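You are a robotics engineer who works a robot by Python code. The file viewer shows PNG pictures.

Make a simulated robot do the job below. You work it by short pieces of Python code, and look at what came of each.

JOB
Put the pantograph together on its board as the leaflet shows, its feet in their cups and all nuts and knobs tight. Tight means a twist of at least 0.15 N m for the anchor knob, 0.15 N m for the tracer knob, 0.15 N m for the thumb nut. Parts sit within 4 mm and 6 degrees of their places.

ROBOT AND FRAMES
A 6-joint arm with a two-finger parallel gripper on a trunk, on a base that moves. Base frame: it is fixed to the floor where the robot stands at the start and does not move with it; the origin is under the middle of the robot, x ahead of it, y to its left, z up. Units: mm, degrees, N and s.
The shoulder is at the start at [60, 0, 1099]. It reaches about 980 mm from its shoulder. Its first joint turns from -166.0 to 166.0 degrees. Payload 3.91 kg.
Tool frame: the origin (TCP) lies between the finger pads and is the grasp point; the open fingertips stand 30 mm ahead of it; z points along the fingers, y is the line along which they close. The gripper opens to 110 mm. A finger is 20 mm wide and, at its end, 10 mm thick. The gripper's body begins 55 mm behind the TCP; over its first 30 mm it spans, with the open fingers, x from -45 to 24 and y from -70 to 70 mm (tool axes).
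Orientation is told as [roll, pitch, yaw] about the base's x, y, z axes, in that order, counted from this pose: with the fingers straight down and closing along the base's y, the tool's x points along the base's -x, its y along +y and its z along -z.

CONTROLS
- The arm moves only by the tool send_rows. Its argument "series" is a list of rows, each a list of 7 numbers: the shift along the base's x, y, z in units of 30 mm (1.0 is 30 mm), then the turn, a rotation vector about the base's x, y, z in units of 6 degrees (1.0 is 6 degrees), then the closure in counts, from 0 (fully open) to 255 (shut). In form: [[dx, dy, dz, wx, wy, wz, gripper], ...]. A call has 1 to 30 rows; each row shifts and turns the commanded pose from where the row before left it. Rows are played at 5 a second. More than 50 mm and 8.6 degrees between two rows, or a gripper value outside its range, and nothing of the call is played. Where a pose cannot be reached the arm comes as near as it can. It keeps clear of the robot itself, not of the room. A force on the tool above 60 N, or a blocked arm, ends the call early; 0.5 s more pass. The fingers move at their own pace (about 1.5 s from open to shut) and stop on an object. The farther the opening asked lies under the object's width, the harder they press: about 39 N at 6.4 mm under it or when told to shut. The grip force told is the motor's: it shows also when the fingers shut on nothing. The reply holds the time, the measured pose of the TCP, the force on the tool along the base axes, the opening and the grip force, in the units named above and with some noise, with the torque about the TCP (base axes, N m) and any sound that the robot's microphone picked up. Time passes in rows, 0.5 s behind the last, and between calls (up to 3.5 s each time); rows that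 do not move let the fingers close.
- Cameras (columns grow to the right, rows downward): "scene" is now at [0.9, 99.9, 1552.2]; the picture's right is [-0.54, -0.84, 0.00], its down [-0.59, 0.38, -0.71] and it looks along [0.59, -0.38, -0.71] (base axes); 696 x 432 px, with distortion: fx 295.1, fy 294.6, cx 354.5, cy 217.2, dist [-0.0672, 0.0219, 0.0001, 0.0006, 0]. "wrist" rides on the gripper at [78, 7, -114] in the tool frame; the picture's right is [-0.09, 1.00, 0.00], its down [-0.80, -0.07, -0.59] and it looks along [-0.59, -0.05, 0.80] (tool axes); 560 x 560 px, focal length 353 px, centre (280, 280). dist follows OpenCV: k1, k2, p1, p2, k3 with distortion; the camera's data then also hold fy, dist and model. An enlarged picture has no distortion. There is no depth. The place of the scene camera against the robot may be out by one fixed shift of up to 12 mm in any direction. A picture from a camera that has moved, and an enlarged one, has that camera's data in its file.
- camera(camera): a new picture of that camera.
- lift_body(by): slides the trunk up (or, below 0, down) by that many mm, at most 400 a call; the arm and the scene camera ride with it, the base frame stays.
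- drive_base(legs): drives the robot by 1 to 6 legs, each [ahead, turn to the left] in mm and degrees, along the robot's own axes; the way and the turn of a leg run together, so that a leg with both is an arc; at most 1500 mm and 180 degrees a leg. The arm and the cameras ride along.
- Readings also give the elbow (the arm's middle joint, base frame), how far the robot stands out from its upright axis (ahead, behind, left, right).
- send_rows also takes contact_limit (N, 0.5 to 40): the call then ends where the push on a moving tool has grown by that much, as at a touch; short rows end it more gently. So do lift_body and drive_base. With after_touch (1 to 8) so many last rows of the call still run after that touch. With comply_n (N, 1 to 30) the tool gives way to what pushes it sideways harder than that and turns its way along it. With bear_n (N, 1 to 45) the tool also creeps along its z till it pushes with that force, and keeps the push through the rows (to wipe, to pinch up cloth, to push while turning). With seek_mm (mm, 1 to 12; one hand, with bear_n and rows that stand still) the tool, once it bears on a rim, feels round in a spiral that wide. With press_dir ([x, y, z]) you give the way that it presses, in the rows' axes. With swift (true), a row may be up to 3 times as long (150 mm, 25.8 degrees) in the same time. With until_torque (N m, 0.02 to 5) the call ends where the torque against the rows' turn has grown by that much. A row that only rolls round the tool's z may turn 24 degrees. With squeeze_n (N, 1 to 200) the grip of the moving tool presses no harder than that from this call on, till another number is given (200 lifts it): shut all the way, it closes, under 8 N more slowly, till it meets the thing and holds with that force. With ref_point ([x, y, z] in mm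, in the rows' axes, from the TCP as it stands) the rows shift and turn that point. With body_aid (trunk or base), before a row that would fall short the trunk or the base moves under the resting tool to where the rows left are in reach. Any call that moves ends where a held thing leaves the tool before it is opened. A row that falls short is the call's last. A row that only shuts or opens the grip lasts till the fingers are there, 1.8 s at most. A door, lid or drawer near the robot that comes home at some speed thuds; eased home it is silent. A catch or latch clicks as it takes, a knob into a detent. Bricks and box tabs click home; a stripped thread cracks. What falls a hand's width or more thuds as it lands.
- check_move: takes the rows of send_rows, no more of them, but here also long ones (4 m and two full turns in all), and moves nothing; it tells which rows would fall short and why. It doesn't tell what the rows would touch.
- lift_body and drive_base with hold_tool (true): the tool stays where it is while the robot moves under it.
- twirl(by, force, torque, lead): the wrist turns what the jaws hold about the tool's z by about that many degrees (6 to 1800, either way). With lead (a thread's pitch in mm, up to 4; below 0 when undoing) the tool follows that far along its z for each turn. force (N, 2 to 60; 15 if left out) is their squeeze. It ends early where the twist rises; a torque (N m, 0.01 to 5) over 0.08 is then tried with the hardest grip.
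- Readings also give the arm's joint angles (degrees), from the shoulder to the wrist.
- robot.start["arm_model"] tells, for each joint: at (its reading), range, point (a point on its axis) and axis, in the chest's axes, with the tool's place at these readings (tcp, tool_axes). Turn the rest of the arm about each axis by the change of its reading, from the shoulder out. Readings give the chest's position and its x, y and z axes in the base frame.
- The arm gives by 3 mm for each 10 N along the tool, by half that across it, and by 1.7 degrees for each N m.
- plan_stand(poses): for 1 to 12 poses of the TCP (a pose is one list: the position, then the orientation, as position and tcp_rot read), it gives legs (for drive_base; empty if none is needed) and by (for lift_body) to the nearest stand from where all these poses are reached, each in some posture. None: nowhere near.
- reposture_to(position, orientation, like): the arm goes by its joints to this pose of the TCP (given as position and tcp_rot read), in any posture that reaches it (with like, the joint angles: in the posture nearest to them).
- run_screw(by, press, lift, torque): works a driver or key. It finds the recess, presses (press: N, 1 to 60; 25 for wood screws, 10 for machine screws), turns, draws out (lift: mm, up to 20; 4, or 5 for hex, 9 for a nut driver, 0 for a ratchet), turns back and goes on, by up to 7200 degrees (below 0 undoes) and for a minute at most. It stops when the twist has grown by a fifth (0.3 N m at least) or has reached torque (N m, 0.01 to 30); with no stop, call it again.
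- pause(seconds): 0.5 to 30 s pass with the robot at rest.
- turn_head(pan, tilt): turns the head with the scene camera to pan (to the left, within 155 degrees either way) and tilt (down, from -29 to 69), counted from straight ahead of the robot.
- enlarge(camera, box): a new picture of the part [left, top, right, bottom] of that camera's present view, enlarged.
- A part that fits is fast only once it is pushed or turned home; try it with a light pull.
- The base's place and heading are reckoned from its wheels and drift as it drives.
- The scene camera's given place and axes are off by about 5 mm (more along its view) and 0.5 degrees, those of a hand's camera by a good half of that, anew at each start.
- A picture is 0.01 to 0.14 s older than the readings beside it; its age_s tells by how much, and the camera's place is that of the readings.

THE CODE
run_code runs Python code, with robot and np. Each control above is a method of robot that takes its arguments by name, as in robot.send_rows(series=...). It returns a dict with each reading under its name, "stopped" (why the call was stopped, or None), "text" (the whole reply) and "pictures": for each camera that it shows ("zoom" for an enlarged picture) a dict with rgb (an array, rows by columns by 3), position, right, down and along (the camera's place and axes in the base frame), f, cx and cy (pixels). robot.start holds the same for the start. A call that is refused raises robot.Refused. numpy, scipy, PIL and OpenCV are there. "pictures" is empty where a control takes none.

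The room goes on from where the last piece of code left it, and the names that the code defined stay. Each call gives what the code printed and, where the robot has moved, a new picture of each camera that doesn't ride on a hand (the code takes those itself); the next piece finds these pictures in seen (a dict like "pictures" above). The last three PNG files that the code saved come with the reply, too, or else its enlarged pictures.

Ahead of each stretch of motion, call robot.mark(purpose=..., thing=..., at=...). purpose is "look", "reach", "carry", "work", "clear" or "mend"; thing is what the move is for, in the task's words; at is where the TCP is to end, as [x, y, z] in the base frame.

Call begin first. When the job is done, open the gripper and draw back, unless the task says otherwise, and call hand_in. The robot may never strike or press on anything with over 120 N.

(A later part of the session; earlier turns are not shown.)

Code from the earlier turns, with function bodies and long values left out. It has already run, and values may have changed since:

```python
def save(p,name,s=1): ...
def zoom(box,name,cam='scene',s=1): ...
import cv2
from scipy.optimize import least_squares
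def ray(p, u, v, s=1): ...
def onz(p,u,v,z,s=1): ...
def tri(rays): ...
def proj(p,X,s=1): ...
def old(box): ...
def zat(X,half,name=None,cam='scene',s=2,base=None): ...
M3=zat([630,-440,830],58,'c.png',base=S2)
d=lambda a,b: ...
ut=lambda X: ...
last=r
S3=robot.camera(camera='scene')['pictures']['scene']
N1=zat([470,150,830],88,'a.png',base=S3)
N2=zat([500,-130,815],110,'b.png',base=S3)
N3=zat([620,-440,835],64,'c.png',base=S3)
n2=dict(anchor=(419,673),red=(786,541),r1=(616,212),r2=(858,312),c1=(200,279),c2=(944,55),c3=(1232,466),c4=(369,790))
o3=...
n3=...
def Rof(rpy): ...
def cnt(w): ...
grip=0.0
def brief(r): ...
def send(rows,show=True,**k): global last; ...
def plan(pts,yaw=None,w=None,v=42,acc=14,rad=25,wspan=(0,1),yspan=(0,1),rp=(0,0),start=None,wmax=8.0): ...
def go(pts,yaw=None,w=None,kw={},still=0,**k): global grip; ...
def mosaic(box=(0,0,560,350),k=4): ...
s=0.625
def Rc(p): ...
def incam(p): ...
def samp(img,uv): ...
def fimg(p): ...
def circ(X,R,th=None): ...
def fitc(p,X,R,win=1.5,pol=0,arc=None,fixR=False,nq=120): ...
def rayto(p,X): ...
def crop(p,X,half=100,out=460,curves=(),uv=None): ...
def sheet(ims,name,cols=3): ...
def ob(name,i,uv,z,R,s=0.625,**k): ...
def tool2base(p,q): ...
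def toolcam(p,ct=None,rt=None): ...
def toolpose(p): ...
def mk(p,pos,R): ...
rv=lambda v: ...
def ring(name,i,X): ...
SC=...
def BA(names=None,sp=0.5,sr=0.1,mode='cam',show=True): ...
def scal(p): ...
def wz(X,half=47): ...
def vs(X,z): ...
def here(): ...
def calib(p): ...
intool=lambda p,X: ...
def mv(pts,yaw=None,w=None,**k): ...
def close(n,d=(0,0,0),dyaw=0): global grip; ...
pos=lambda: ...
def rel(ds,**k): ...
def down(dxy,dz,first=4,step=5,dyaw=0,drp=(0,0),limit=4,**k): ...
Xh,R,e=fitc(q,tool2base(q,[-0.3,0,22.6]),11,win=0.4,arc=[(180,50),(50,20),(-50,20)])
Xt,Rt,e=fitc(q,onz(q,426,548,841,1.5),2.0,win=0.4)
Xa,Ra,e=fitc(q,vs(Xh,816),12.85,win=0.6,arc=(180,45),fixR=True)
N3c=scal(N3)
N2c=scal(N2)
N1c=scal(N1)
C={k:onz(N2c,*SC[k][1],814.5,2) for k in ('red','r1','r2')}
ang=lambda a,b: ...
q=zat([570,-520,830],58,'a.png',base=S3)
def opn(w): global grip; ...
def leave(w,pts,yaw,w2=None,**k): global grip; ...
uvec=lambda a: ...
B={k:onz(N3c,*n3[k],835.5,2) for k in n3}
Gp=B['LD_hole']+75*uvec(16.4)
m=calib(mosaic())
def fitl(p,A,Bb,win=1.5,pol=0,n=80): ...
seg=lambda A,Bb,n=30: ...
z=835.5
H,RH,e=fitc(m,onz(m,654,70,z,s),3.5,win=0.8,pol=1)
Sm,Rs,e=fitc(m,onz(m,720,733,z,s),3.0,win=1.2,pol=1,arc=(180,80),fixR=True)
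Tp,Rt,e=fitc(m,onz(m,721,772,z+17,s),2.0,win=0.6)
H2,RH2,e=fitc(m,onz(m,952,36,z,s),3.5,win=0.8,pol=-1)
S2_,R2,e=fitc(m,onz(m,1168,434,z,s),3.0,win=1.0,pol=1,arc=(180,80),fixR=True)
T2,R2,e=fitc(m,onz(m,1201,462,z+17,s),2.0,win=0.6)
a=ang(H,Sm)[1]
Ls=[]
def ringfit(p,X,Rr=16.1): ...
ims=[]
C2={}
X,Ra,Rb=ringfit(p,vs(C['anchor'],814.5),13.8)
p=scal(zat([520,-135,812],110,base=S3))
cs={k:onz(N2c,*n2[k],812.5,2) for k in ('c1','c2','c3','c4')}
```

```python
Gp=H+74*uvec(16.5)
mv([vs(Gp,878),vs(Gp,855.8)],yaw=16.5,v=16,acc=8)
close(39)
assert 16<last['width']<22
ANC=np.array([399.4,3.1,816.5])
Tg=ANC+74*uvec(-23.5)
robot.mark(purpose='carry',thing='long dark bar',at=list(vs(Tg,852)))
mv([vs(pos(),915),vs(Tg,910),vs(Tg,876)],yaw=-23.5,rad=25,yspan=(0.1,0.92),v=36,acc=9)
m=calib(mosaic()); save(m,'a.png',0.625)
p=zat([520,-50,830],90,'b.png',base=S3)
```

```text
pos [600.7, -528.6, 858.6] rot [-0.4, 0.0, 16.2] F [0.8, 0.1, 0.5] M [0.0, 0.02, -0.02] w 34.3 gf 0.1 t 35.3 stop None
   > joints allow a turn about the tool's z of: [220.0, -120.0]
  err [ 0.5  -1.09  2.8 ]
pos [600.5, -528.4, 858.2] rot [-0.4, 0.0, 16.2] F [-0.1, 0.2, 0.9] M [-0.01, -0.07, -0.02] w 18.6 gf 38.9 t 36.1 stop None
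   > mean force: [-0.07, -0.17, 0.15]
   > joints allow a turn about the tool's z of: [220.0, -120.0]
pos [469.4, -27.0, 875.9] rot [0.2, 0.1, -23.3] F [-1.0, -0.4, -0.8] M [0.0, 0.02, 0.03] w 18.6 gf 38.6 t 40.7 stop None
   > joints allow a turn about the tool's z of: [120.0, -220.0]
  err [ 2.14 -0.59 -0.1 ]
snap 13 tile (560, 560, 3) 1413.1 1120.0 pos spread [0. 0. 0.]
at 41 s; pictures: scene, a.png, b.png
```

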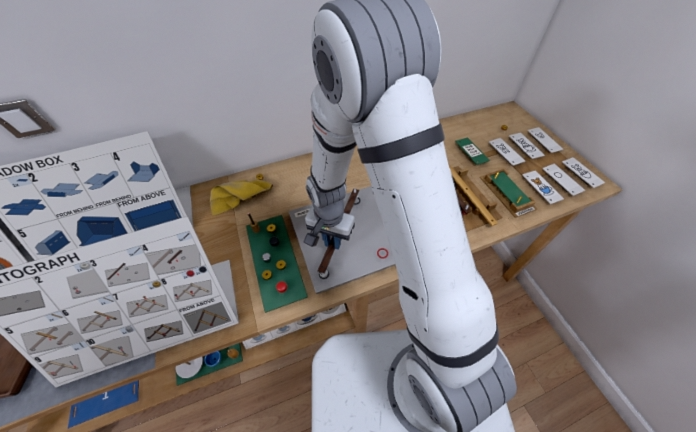

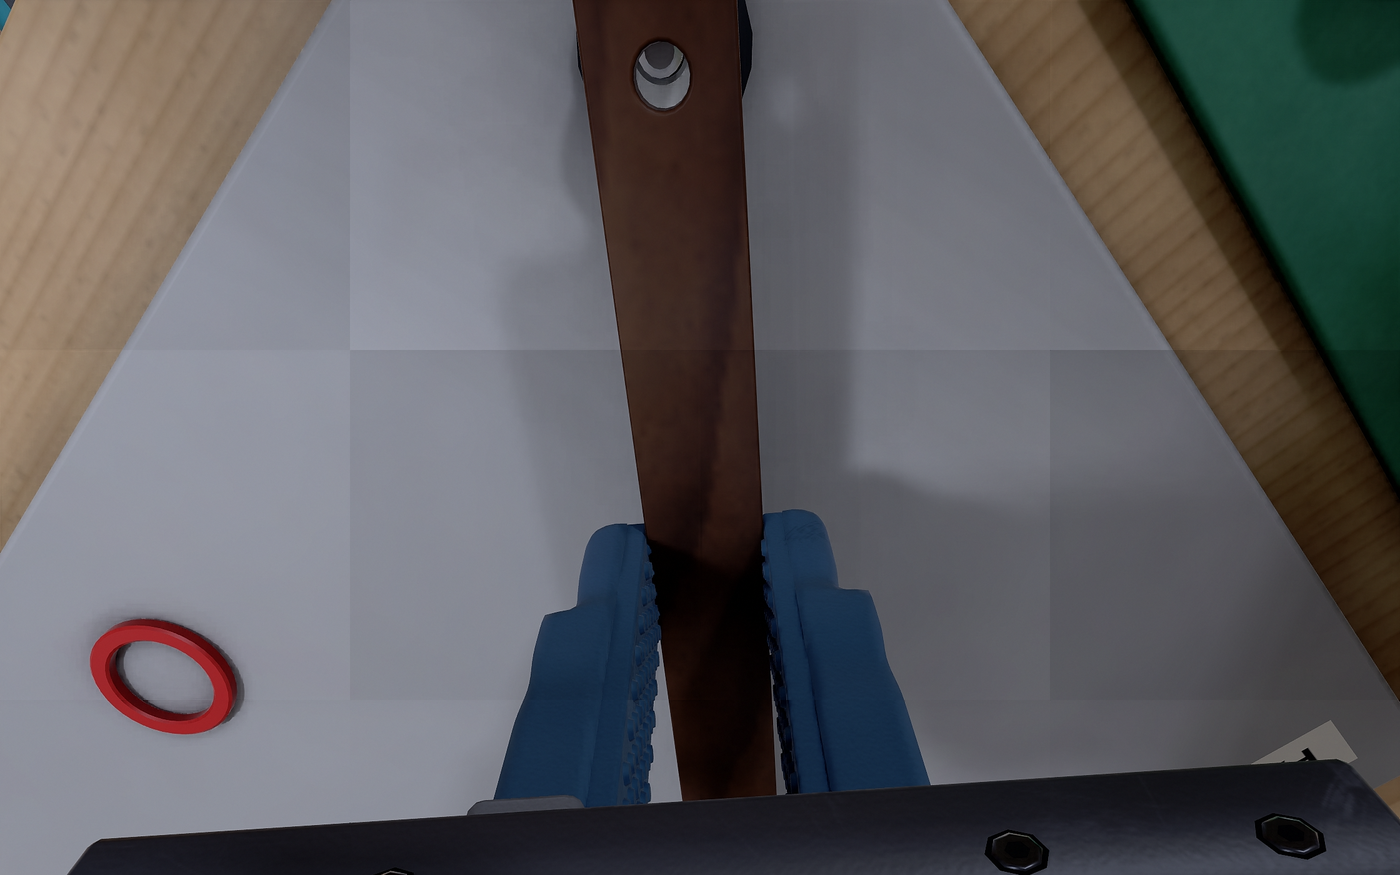

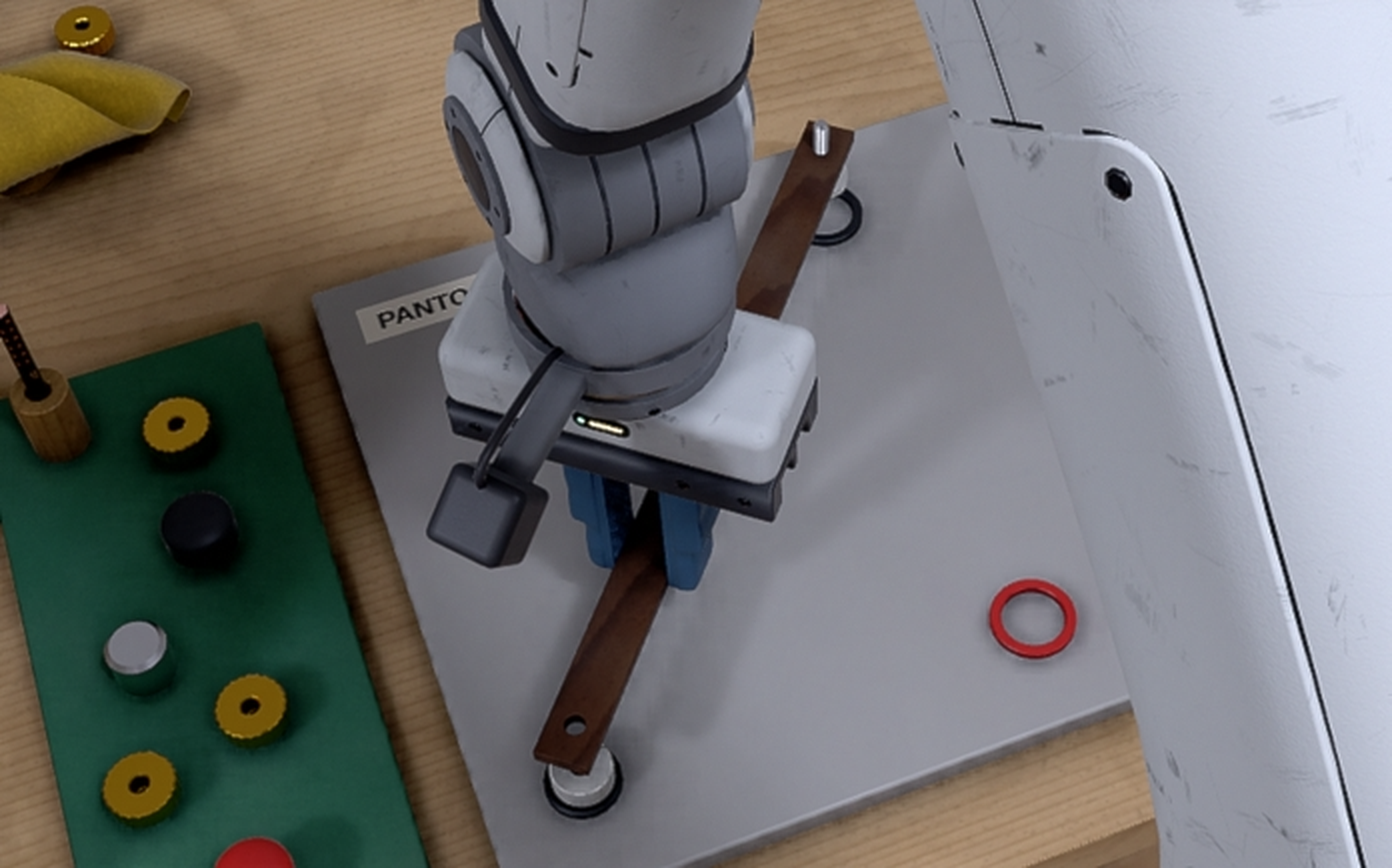

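```python
z=m['P'][2]-22.5
q=wz(tool2base(m,[73,0,22]))
H,RH,e=fitc(q,onz(m,662,75,z-2,s),3.5,win=0.6,pol=1,arc=(0,130)); print('hole',H,RH,e,intool(q,H))
T,Rt,e=fitc(q,onz(m,659,50,842.5,s),2.0,win=0.5,pol=-1,arc=(0,110)); print('tip',T,Rt,e)
a=m['rot'][2]; Ls=[]
for sg in (1,-1):
    l=fitl(m,vs(H,z)+sg*10*uvec(a+90)+8*uvec(a),vs(H,z)+sg*10*uvec(a+90)+60*uvec(a)); Ls.append(l); print(ang(l[0],l[1]),(l[0]-H)@uvec(a+90),(l[1]-H)@uvec(a+90),l[2])
Xr,Ra,Rb=ringfit(m,onz(m,163,677,814.5,s)); print('red',Xr,Ra,Rb,ang(T,Xr))
l=fitl(m,onz(m,330,10,812,s),onz(m,10,545,812,s),win=2.5); print(ang(*l[:2]),l[2])
l=fitl(m,onz(m,955,10,812,s),onz(m,1390,690,812,s),win=2.5); print(ang(*l[:2]),l[2])
p=scal(zat(vs(C2['r1'],835),58,base=S3)); p2=scal(zat(vs(C2['anchor'],835),58,base=S3))
E=vs(H,z)+270*uvec(a)
Es,_,e=fitc(p,E,3,win=2.5,pol=1,arc=(180,90),fixR=True); Hs,Rr,e2=fitc(p2,vs(H,z-2.5),3,win=2,pol=1); print(Es,e,Hs,Rr,e2,ang(Hs,Es))
sheet([crop(q,H,100,curves=[circ(H,RH),circ(T,Rt)]),crop(p,vs(C2['r1'],835),80,curves=[circ(Es,3),circ(vs(Es,z-18),11)]),crop(p2,vs(C2['anchor'],835),80,curves=[circ(Hs,Rr)])],'a.png')
```

```text
hole [401.53   2.33 851.4 ] 3.51 0.023 [73.89  0.01 24.63]
tip [399.16   2.55 842.5 ] 1.7 0.044
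(52.0, -23.16) 9.842217361495226 9.96941367604097 0.007
(52.0, -23.13) -10.01045573641152 -9.853156856999087 0.009
red [ 448.23 -164.07  814.5 ] 17.96 16.18 (173.69, -73.59)
(132.36, -73.53) 0.007
(187.05, 16.44) 0.008
[ 649.39 -103.58  853.4 ] 0.147 [401.38   2.74 850.9 ] 2.58 0.164 (269.84, -23.21)
at 41 s; pictures: a.png
```

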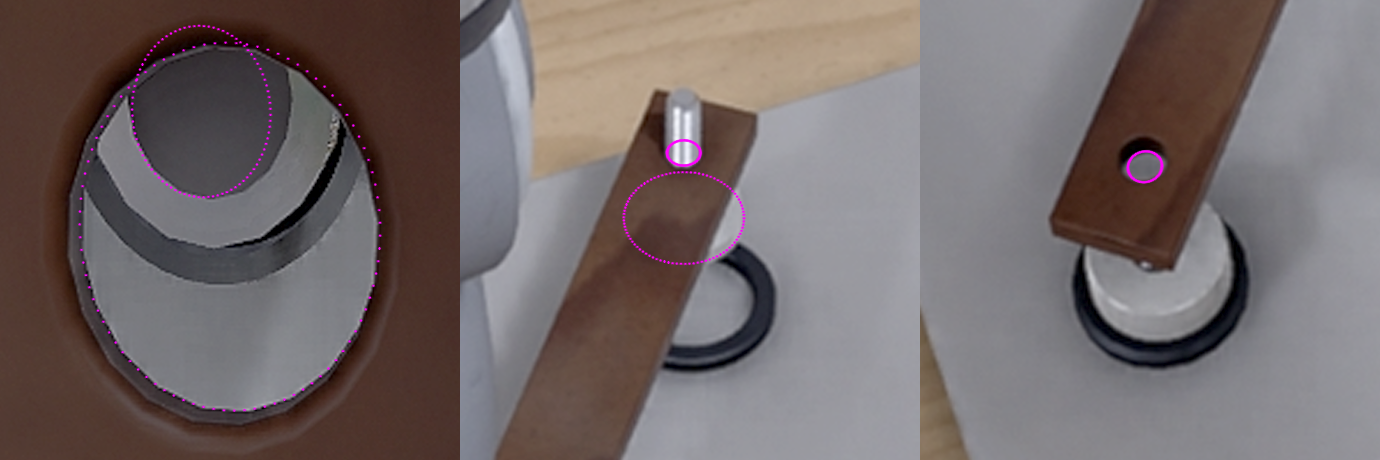

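```python
T,Rt,e=fitc(q,T+0.3*uvec(a+90)-0.3*uvec(a),2.0,win=0.5,pol=-1,arc=(0,85),fixR=True); print('tip',T,Rt,e)
def about(H,T,dyaw):
    P=pos(); return (vs(T,0)+Rof([0,0,dyaw]).apply(vs(P-H,0))-vs(P,0))[:2]
d=about(H,T,-0.37); print(d)
down(d,24.5,first=1.5,dyaw=-0.37,limit=5,step=4)
q=wz(tool2base(dict(tcp=pos(),rot=last['tcp_rot']),[70,0,22]),60)
p=scal(zat(vs(C2['r1'],825),58,base=S3)); p2=scal(zat(vs(C2['anchor'],825),58,base=S3))
sheet([cv2.resize(q['rgb'],(460,460)),crop(p,vs(C2['r1'],825),70),crop(p2,vs(C2['anchor'],825),70)],'a.png')
```

```text
tip [399.09   2.89 842.5 ] 2.0 0.047
[-2.63  0.12]
pos [467.4, -27.0, 856.1] rot [0.3, 0.0, -23.7] F [-0.1, 0.1, 1.2] M [-0.04, -0.07, 0.03] w 18.6 gf 38.4 t 42.8 stop stopped in row 8: the force on the tool changed by as much as was asked; the commanded pose now lies on the row's line, as far along as the tool got
   > joints allow a turn about the tool's z of: [120.0, -220.0]
   > stopped in row 8: the force on the tool changed by as much as was asked; the commanded pose now lies on the row's line, as far along as the tool got
at 43 s; pictures: scene, a.png
```

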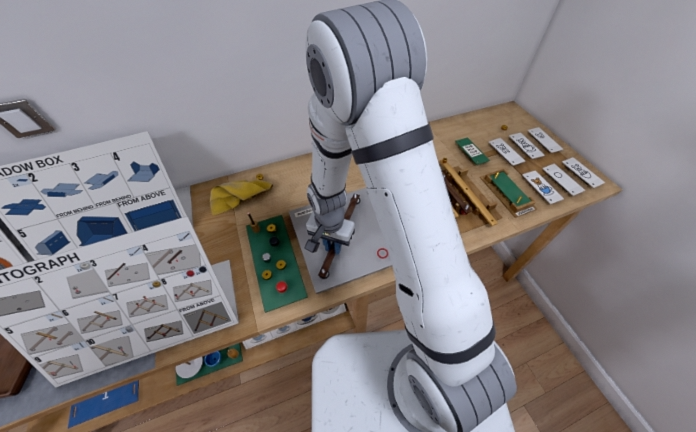

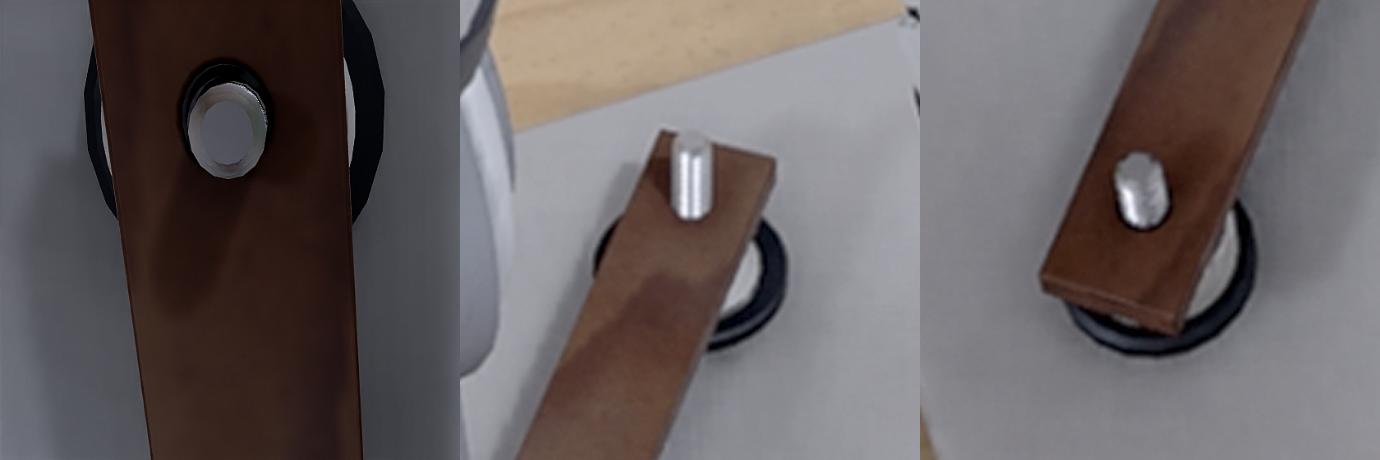

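```python
Z=np.array([0,0,1.])
Es,_,e=fitc(p,vs(C2['r1'],832),3,win=2,pol=1,arc=(180,90),fixR=True); print(Es,e,tri([rayto(p,Es),(C2['r1'],Z)]))
As,_,e=fitc(p2,vs(C2['anchor'],832),3,win=2,pol=1,arc=(180,90),fixR=True); print(As,e,tri([rayto(p2,As),(C2['anchor'],Z)]))
Fo,Rf,e=fitc(p,vs(C2['r1'],816),10.5,win=1.5,pol=1,arc=(-115,35),fixR=True); print(Fo,e,C2['r1'])
def barout(A,Bb,z,ext=14):
    a=ang(A,Bb)[1]; u,v=uvec(a),uvec(a+90); A=vs(A,z)-ext*u; Bb=vs(Bb,z)+ext*u
    return np.vstack([seg(A+10*v,Bb+10*v,100),seg(A-10*v,Bb-10*v,100),seg(A+10*v,A-10*v,8),seg(Bb+10*v,Bb-10*v,8)])
bo=barout(C2['anchor'],C2['r1'],832)
sheet([crop(p,vs(C2['r1'],825),60,out=680,curves=[bo,circ(vs(C2['r1'],816),11)[::3]]),crop(p2,vs(C2['anchor'],825),60,out=680,curves=[bo,circ(vs(C2['anchor'],826),11)[::3]])],'a.png',2)
```

```text
[ 646.41 -104.73  832.  ] 0.145 (array([ 646.67, -104.6 ,  831.7 ]), [0.15, 0.15])
[398.85   3.5  832.  ] 0.065 (array([398.6 ,   3.46, 832.5 ]), [0.0, 0.0])
[ 645.35 -105.14  816.  ] 0.095 [ 646.68 -104.45  814.5 ]
at 43 s; pictures: a.png
```

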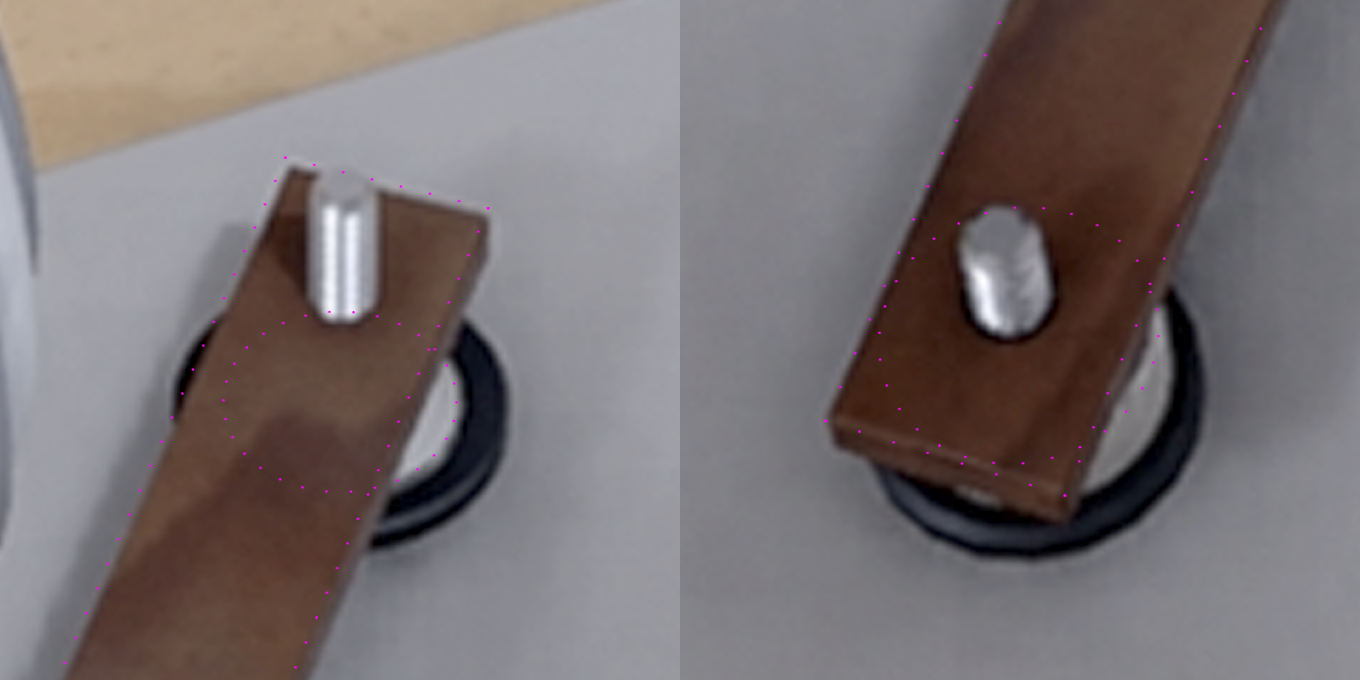

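```python
robot.mark(purpose='clear',thing='long dark bar',at=list(vs(pos(),900)))
send(opn(34),show=False)
Gp=S2_+[0,0.6,0]+61*uvec(16.4)
robot.mark(purpose='reach',thing='short dark bar',at=list(vs(Gp,856)))
mv([vs(pos(),912),vs(Gp,915),vs(Gp,885)],yaw=16.4,rad=30,yspan=(0.1,0.95))
m=calib(mosaic()); save(m,'a.png',0.625)
```

```text
pos [626.0, -421.2, 884.7] rot [0.1, 0.0, 16.2] F [0.0, 0.0, -0.3] M [-0.02, 0.0, -0.01] w 34.0 gf 0.1 t 46.9 stop None
   > joints allow a turn about the tool's z of: [210.0, -130.0]
  err [ 0.33  0.73 -0.3 ]
snap 16 tile (560, 560, 3) 1413.1 1120.0 pos spread [0. 0. 0.]
at 47 s; pictures: scene, a.png
```

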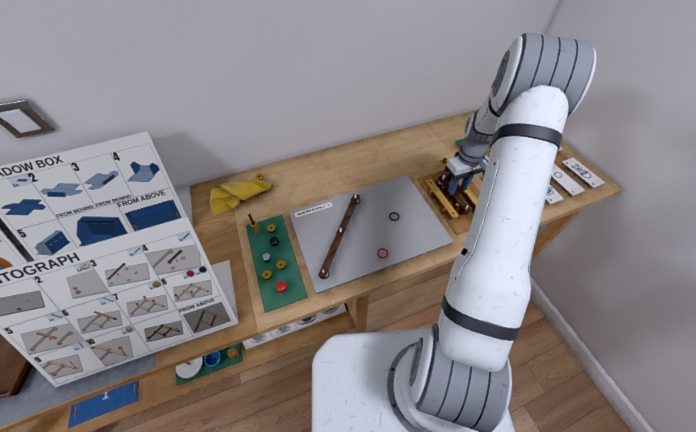

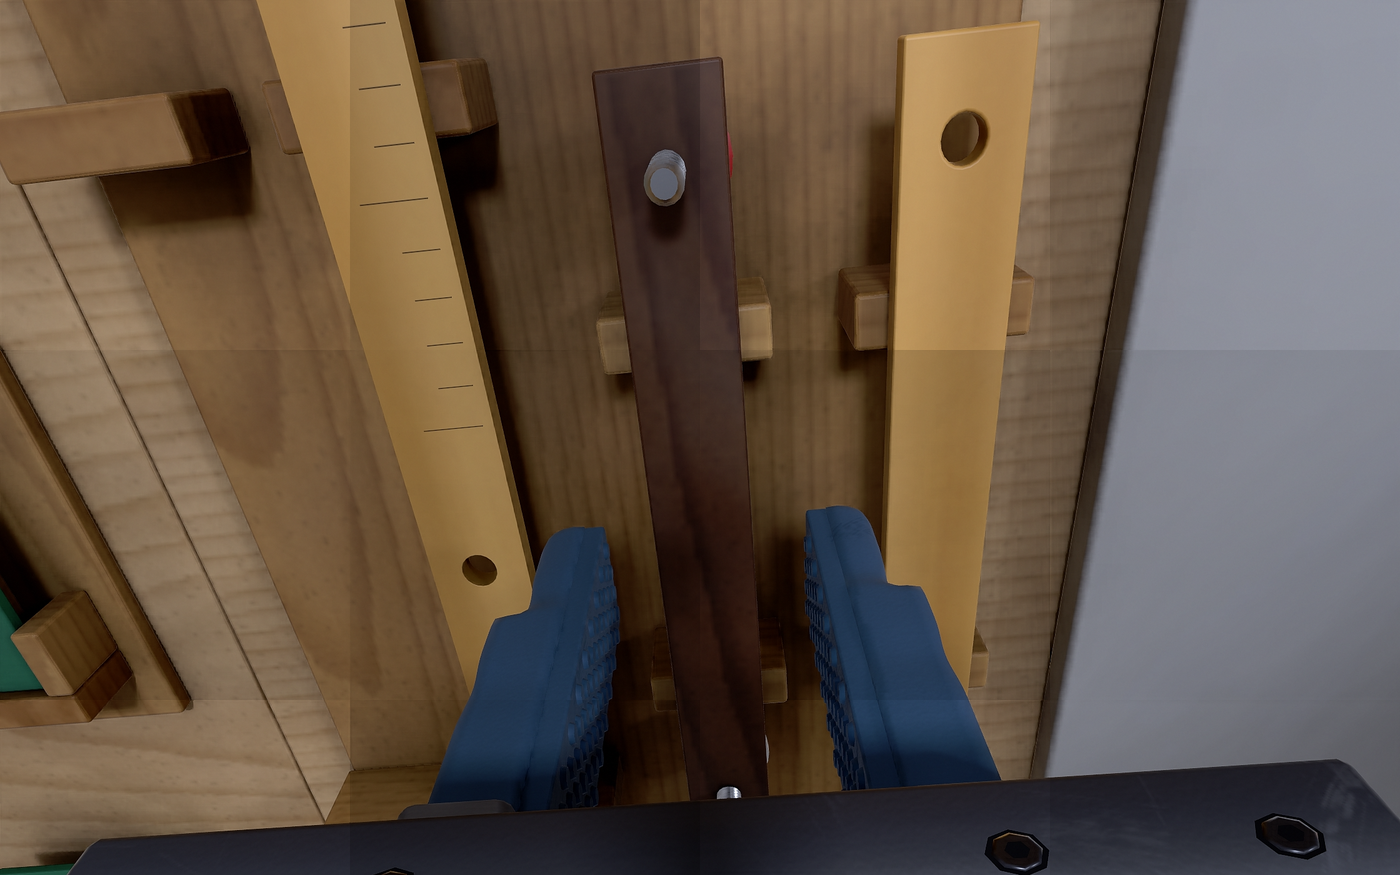

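```python
z=835
T,Rt,e=fitc(m,onz(m,664,183,z+15.6,s),2.0,win=0.5); print(T,Rt,e,intool(m,T))
Sw,_,e=fitc(m,onz(m,729,797,z,s),3.0,win=1.2,pol=1,arc=(180,70),fixR=True); print(Sw,e,ang(T,Sw))
SLa,R_,e=fitc(m,onz(m,964,138,z,s),3.55,win=0.8,pol=-1); print('SL',SLa,R_,e)
LL2,R_,e=fitc(m,onz(m,479,571,z,s),3.55,win=0.8,pol=-1); print('LL2',LL2,R_,e)
a=ang(T,Sw)[1]; assert abs(a-16.4)<1.5
Gp=T+61*uvec(a)
mv([vs(Gp,872),vs(Gp,857)],yaw=a,v=16,acc=8)
close(39)
assert 16<last['width']<22
RED=np.array([448.6,-163.3,814.5])
Tg=RED+61*uvec(-23.55)
robot.mark(purpose='carry',thing='short dark bar',at=list(vs(Tg,854)))
mv([vs(pos(),910),vs(Tg,900),vs(Tg,864)],yaw=-23.6,rad=20,yspan=(0.12,0.9),v=36,acc=9)
m=calib(mosaic()); save(m,'a.png',0.625)
p=zat([510,-190,830],70,'b.png',base=S3,s=1)
```

```text
[ 568.02 -439.68  850.6 ] 2.01 0.011 [60.83 -1.64 34.1 ]
[ 697.67 -401.11  835.  ] 0.027 (135.26, 16.57)
SL [ 554.53 -394.73  835.  ] 3.64 0.029
LL2 [ 646.05 -465.49  835.  ] 3.58 0.015
pos [624.6, -422.4, 856.9] rot [0.1, 0.2, 16.8] F [0.0, -0.1, 0.0] M [-0.01, -0.01, 0.01] w 34.0 gf 0.1 t 48.2 stop None
   > joints allow a turn about the tool's z of: [210.0, -130.0]
  err [-1.89 -0.11 -0.1 ]
pos [624.7, -422.4, 856.7] rot [0.1, 0.2, 16.8] F [0.5, 0.9, 0.4] M [0.0, -0.02, -0.02] w 18.9 gf 38.4 t 48.9 stop None
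   > mean force: [0.11, 0.14, 0.03]
   > joints allow a turn about the tool's z of: [210.0, -130.0]
pos [506.2, -188.6, 864.8] rot [0.1, -0.1, -23.6] F [0.5, 0.0, -0.8] M [0.02, 0.01, 0.0] w 18.9 gf 39.2 t 52.2 stop None
   > joints allow a turn about the tool's z of: [150.0, -190.0]
  err [ 1.68 -0.93  0.8 ]
snap 17 tile (560, 560, 3) 1413.1 1120.0 pos spread [0. 0. 0.]
at 52 s; pictures: scene, a.png, b.png
```

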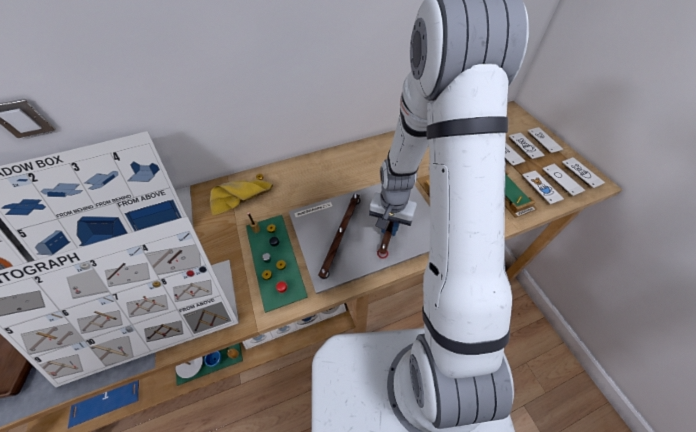

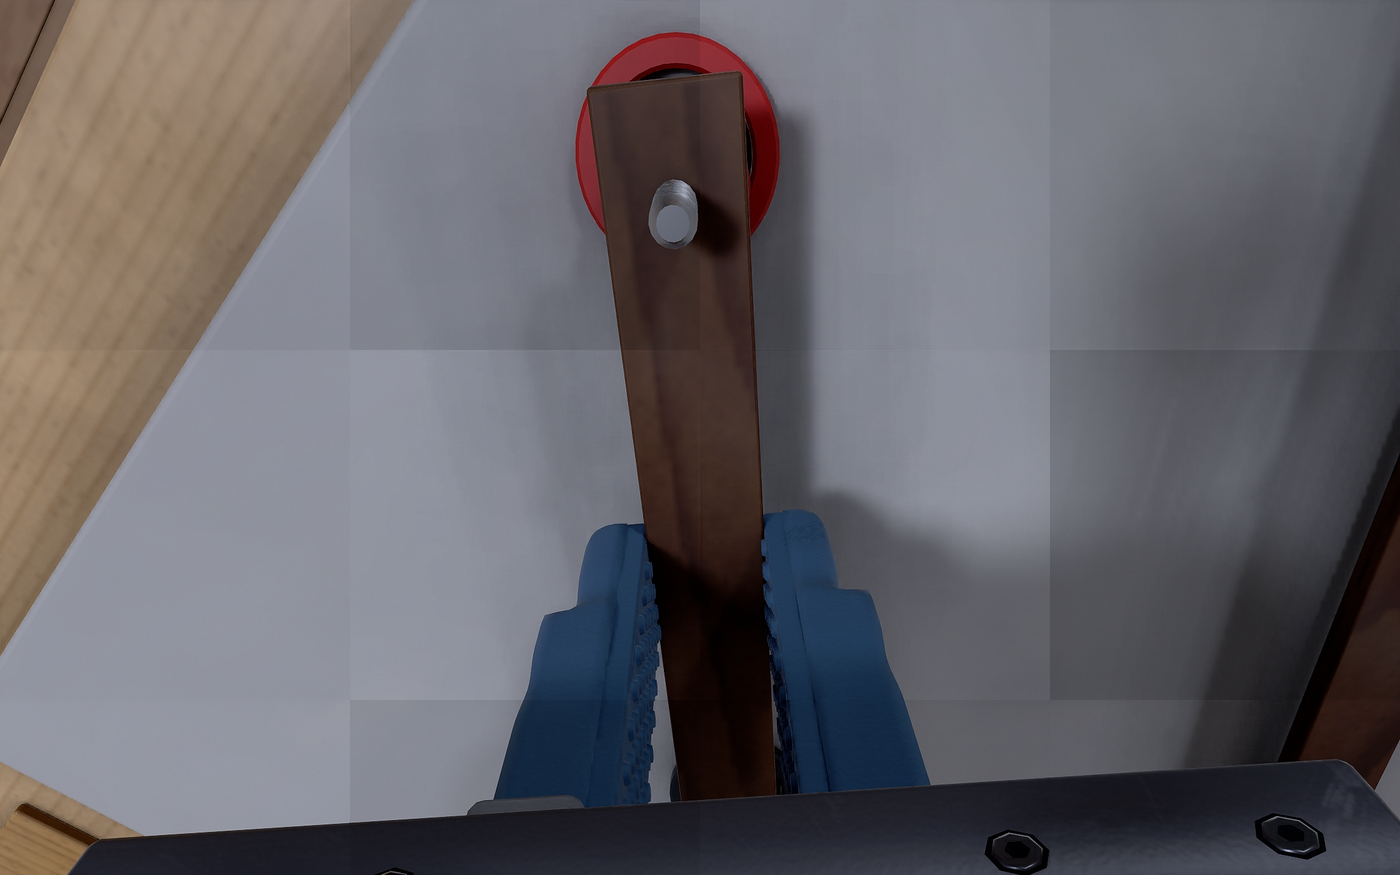

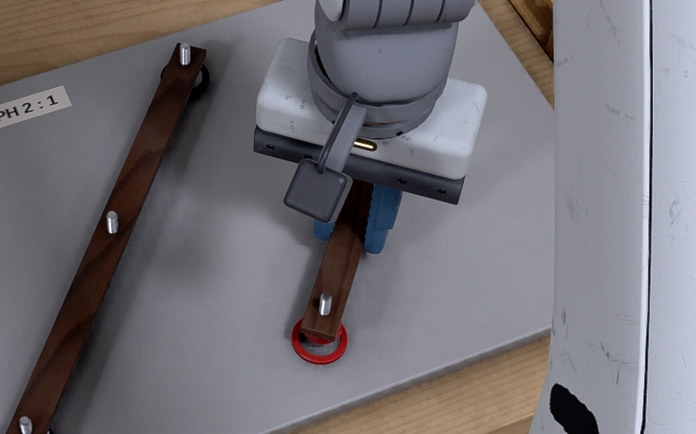

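```python
z=m['P'][2]-22
def barhead(m,H,z,a,t0=8,t1=48,hw=10):
    o=[]
    for sg in (1,-1):
        l=fitl(m,vs(H,z)+sg*hw*uvec(a+90)+t0*uvec(a),vs(H,z)+sg*hw*uvec(a+90)+t1*uvec(a)); o.append(ang(l[0],l[1])[1]); print(' edge',o[-1],round((l[0]-H)@uvec(a+90),2),round((l[1]-H)@uvec(a+90),2),l[2])
    return np.mean(o)
T,Rt,e=fitc(m,onz(m,672,223,z+15.6,s),2.0,win=0.5); print(T,Rt,e,intool(m,T))
Xr,Rr,e=fitc(m,onz(m,678,158,815,s),16,win=1.5,arc=[(180,45),(90,25),(-90,25)],pol=-1); print(Xr,Rr,e)
ab=barhead(m,T,z,-23.6)
l=fitl(m,onz(m,415,10,812,s),onz(m,10,645,812,s),win=2.5); print(ang(*l[:2]),l[2]); ae=ang(*l[:2])[1]
dy=ae+50-ab; d=about(T,Xr,dy); print(dy,d)
sheet([crop(m,Xr,230,curves=[circ(Xr,Rr),circ(T,Rt)])],'a.png',1)
```

```text
[ 451.77 -164.55  858.4 ] 2.0 0.009 [59.52  0.23  6.3 ]
[ 449.29 -163.44  815.  ] 16.16 0.014
 edge -23.62 9.85 9.83 0.011
 edge -23.64 -9.97 -10.01 0.009
(158.92, -73.43) 0.004
0.19999999999999574 [-2.4  1.3]
at 52 s; pictures: a.png
```

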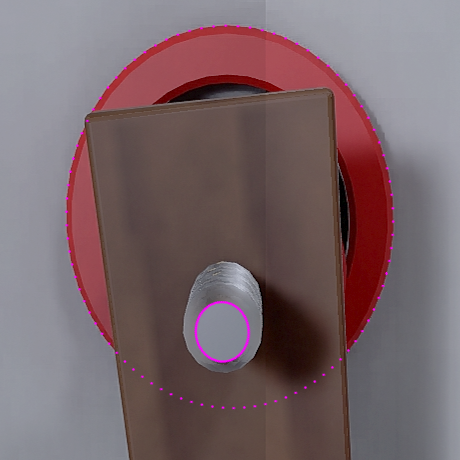

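```python
down(d,14,first=1.5,dyaw=dy,limit=5,step=3)
m=calib(mosaic()); z=m['P'][2]-22
T,Rt,e=fitc(m,tool2base(m,[59.5,0.2,6.3]),2.0,win=0.5); print(T,Rt,e,intool(m,T))
Xr,Rr,e=fitc(m,vs(T,815),16,win=1.5,arc=[(180,45),(90,25),(-90,25)],pol=-1); print(Xr,Rr,e)
p=scal(zat(vs(C2['red'],825),58,base=S3))
Es,_,e=fitc(p,vs(C2['red'],832),3,win=2,pol=1,arc=(180,90),fixR=True); print(Es,e,tri([rayto(p,Es),(C2['red'],Z)]))
sheet([crop(m,Xr,230),crop(p,vs(C2['red'],825),70),crop(m,vs(C2['r2'],815)-15*uvec(-23.5),130)],'a.png')
```

```text
pos [502.1, -186.3, 855.1] rot [0.1, 0.0, -23.6] F [0.6, -0.5, 0.8] M [0.04, 0.0, 0.03] w 18.9 gf 38.4 t 53.9 stop stopped in row 6: the force on the tool changed by as much as was asked; the commanded pose now lies on the row's line, as far along as the tool got
   > joints allow a turn about the tool's z of: [150.0, -200.0]
   > stopped in row 6: the force on the tool changed by as much as was asked; the commanded pose now lies on the row's line, as far along as the tool got
snap 18 tile (560, 560, 3) 1413.1 1120.0 pos spread [0. 0. 0.]
[ 447.7  -162.33  848.8 ] 2.01 0.01 [59.45  0.18  6.3 ]
[ 447.88 -163.24  815.  ] 16.11 0.017
[ 449.   -162.17  832.  ] 0.061 (array([ 448.64, -162.49,  832.44]), [0.41, 0.41])
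at 54 s; pictures: scene, a.png
```

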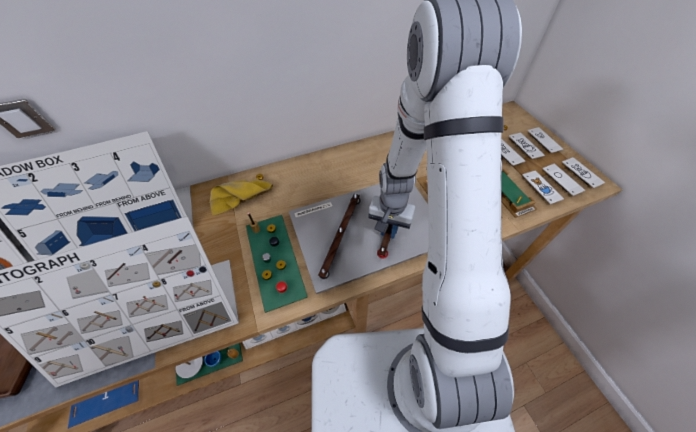

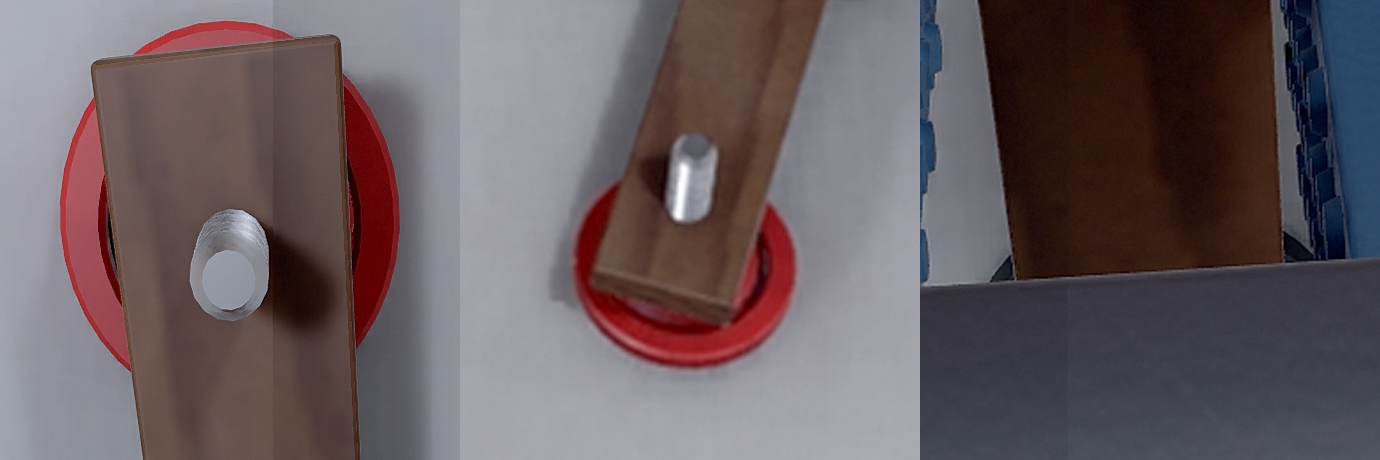

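```python
robot.mark(purpose='work',thing='short dark bar',at=list(pos()-[0,0,1]))
down((0.15,-0.8),4,first=0.0,limit=5,step=2)
q=wz(vs(T,820),60)
T,Rt,e=fitc(q,tool2base(q,[59.5,0.2,6.3]),2.0,win=0.5); print(T,Rt,e,intool(q,T))
Xr,Rr,e=fitc(q,vs(T,815),16,win=1.5,arc=[(180,25),(90,25),(-90,25)],pol=-1); print(Xr,Rr,e)
p=scal(zat(vs(C2['red'],825),58,base=S3))
Es,_,e=fitc(p,vs(C2['red'],832),3,win=2,pol=1,arc=(180,90),fixR=True); print(Es,e,tri([rayto(p,Es),(C2['red'],Z)]))
sheet([crop(q,Xr,260),crop(p,vs(C2['red'],825),70)],'a.png',2)
```

```text
pos [502.9, -186.7, 853.7] rot [0.1, 0.0, -23.6] F [1.3, 0.4, 1.3] M [0.06, 0.04, 0.0] w 18.9 gf 38.7 t 55.1 stop stopped in row 3: the force on the tool changed by as much as was asked; the commanded pose now lies on the row's line, as far along as the tool got
   > joints allow a turn about the tool's z of: [150.0, -200.0]
   > stopped in row 3: the force on the tool changed by as much as was asked; the commanded pose now lies on the row's line, as far along as the tool got
[ 448.5  -162.73  847.4 ] 2.0 0.011 [59.45  0.17  6.3 ]
[ 449.09 -162.92  815.  ] 15.96 0.014
[ 448.37 -162.77  832.  ] 0.062 (array([ 448.54, -162.85,  831.69]), [0.03, 0.03])
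at 55 s; pictures: scene, a.png
```

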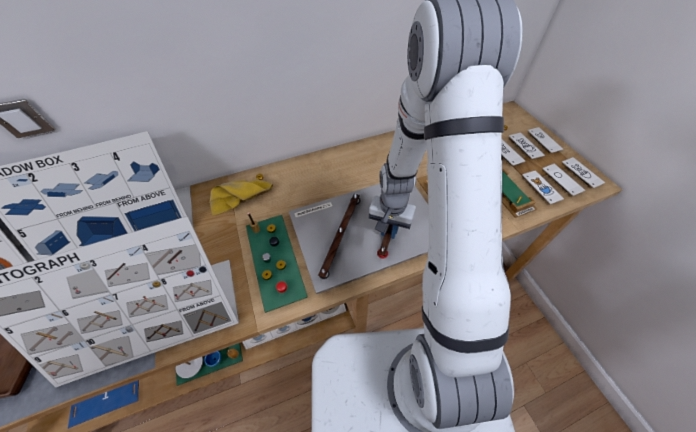

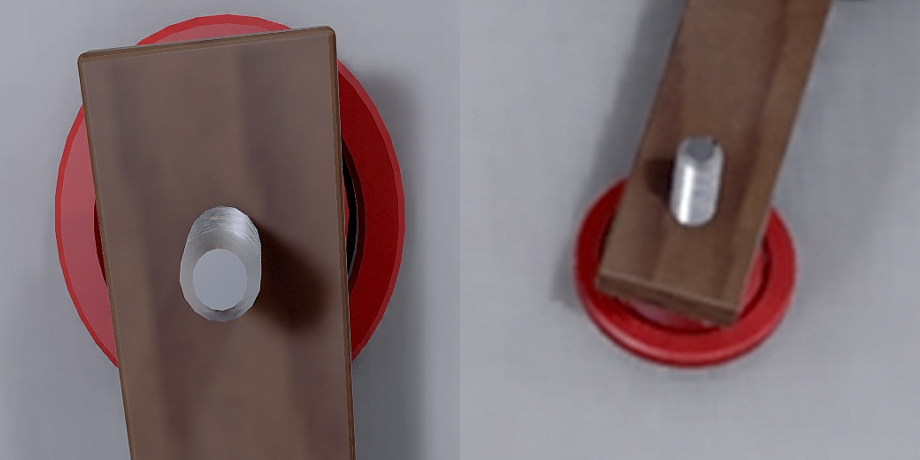

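```python
robot.mark(purpose='clear',thing='short dark bar',at=list(vs(pos(),900)))
send(opn(34),show=False)
Gp=SLa+[-0.4,0.5,0]+67.5*uvec(16.5)
robot.mark(purpose='reach',thing='short light bar',at=list(vs(Gp,857)))
mv([vs(pos(),905),vs(Gp,905),vs(Gp,880)],yaw=16.5,rad=25,yspan=(0.12,0.95))
m=calib(mosaic()); save(m,'a.png',0.4)
def studs():
    out={}; ims=[]
    for k,X in dict(mid=(C2['anchor']+C2['r1'])/2,r1=C2['r1'],r2=C2['r2'],red=C2['red'],anchor=C2['anchor']).items():
        p=scal(zat(vs(X,830),58,base=S3)); Es,_,e=fitc(p,vs(X,831.7),3,win=2,pol=1,arc=(180,90),fixR=True); out[k]=Es; print(k,Es,Es-X,e); ims.append(crop(p,vs(X,825),65,out=340))
    sheet(ims[:4],'b.png',4); return out
ST=studs(); print(ang(ST['red'],ST['mid']),ang(ST['r1'],ST['r2']))
H,R_,e=fitc(m,SLa,3.55,win=2.5); print('SL',H,R_,e,intool(m,H)); a=barhead(m,H,835,16.5,t1=110)
```

```text
pos [619.2, -375.0, 881.6] rot [0.1, 0.0, 16.7] F [-0.1, -1.1, 0.4] M [0.04, -0.01, 0.0] w 33.8 gf 0.1 t 58.4 stop None
   > joints allow a turn about the tool's z of: [200.0, -130.0]
  err [0.35 0.06 1.6 ]
snap 20 tile (560, 560, 3) 1413.1 1120.0 pos spread [0. 0. 0.]
mid [522.77 -50.44 831.7 ] [ 0.13  0.06 17.2 ] 0.07
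r1 [ 646.55 -104.62  831.7 ] [-0.14 -0.17 17.2 ] 0.08
r2 [ 572.28 -217.52  831.7 ] [-0.16 -0.43 17.2 ] 0.067
red [ 448.12 -163.15  831.7 ] [-0.4  -0.27 17.2 ] 0.087
anchor [399.     3.78 831.7 ] [ 0.4   0.32 17.2 ] 0.11
(135.18, 56.48) (135.14, -123.33)
SL [ 553.65 -393.33  835.  ] 3.48 0.035 [68.05  1.19 46.6 ]
 edge 16.49 9.91 9.9 0.015
 edge 16.4 -10.02 -10.2 0.056
at 58 s; pictures: scene, a.png, b.png
```

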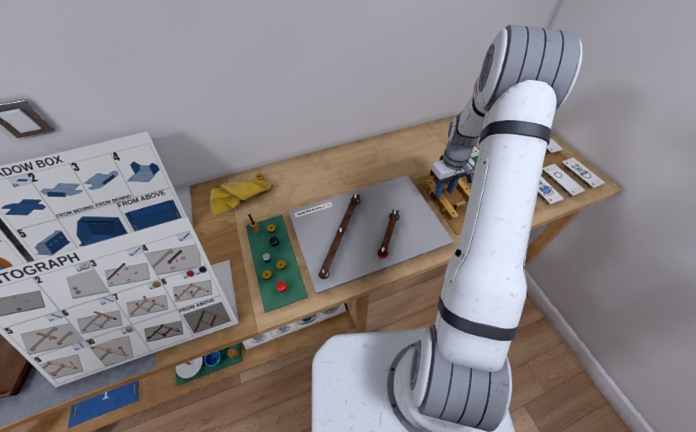

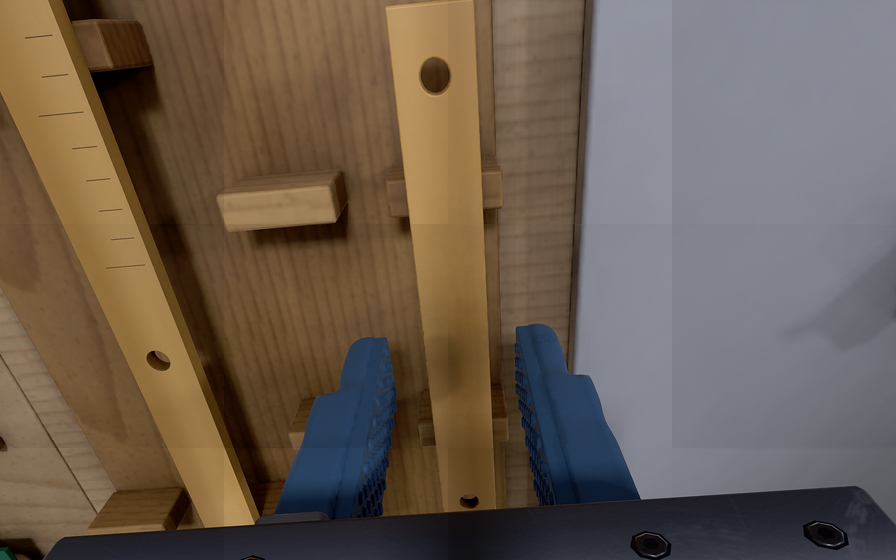

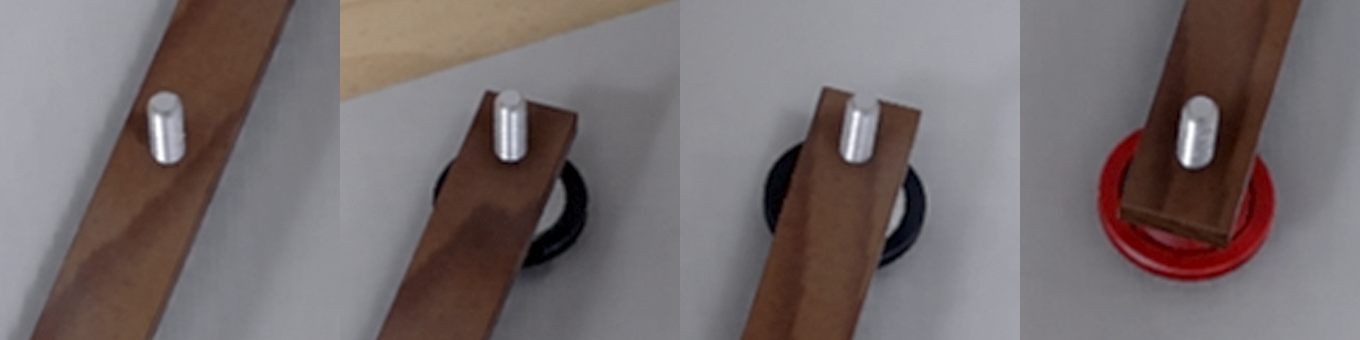

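```python
Gp=H+67.5*uvec(a)
mv([vs(Gp,870),vs(Gp,857.5)],yaw=a,v=16,acc=8)
close(39)
assert 16<last['width']<22
Tg=ST['red']+67.5*uvec(56.48)
robot.mark(purpose='carry',thing='short light bar',at=list(vs(Tg,859)))
mv([vs(pos(),905),vs(Tg,905),vs(Tg,880)],yaw=56.48,rad=20,yspan=(0.12,0.9),v=36,acc=9)
m=calib(mosaic()); save(m,'a.png',0.625)
p=zat([490,-105,840],70,'b.png',base=S3,s=1.5)
```

```text
pos [619.1, -372.7, 855.7] rot [0.0, 0.0, 16.7] F [-0.8, -1.0, -0.4] M [0.01, -0.01, -0.01] w 33.8 gf 0.1 t 59.4 stop None
   > joints allow a turn about the tool's z of: [200.0, -130.0]
  err [ 0.71  1.52 -1.8 ]
pos [619.0, -372.4, 855.7] rot [-0.1, -0.3, 16.3] F [0.1, 0.2, 0.3] M [0.03, -0.03, 0.01] w 18.6 gf 39.2 t 60.1 stop None
   > mean force: [-0.23, 0.11, -0.07]
   > joints allow a turn about the tool's z of: [200.0, -130.0]
pos [485.1, -108.1, 878.5] rot [-0.2, 0.2, 56.5] F [0.3, -0.6, -0.2] M [0.01, 0.03, -0.02] w 18.6 gf 38.8 t 63.3 stop None
   > joints allow a turn about the tool's z of: [210.0, -130.0]
  err [-0.3  -1.23 -1.5 ]
snap 21 tile (560, 560, 3) 1413.1 1120.0 pos spread [0. 0. 0.]
at 63 s; pictures: scene, a.png, b.png
```

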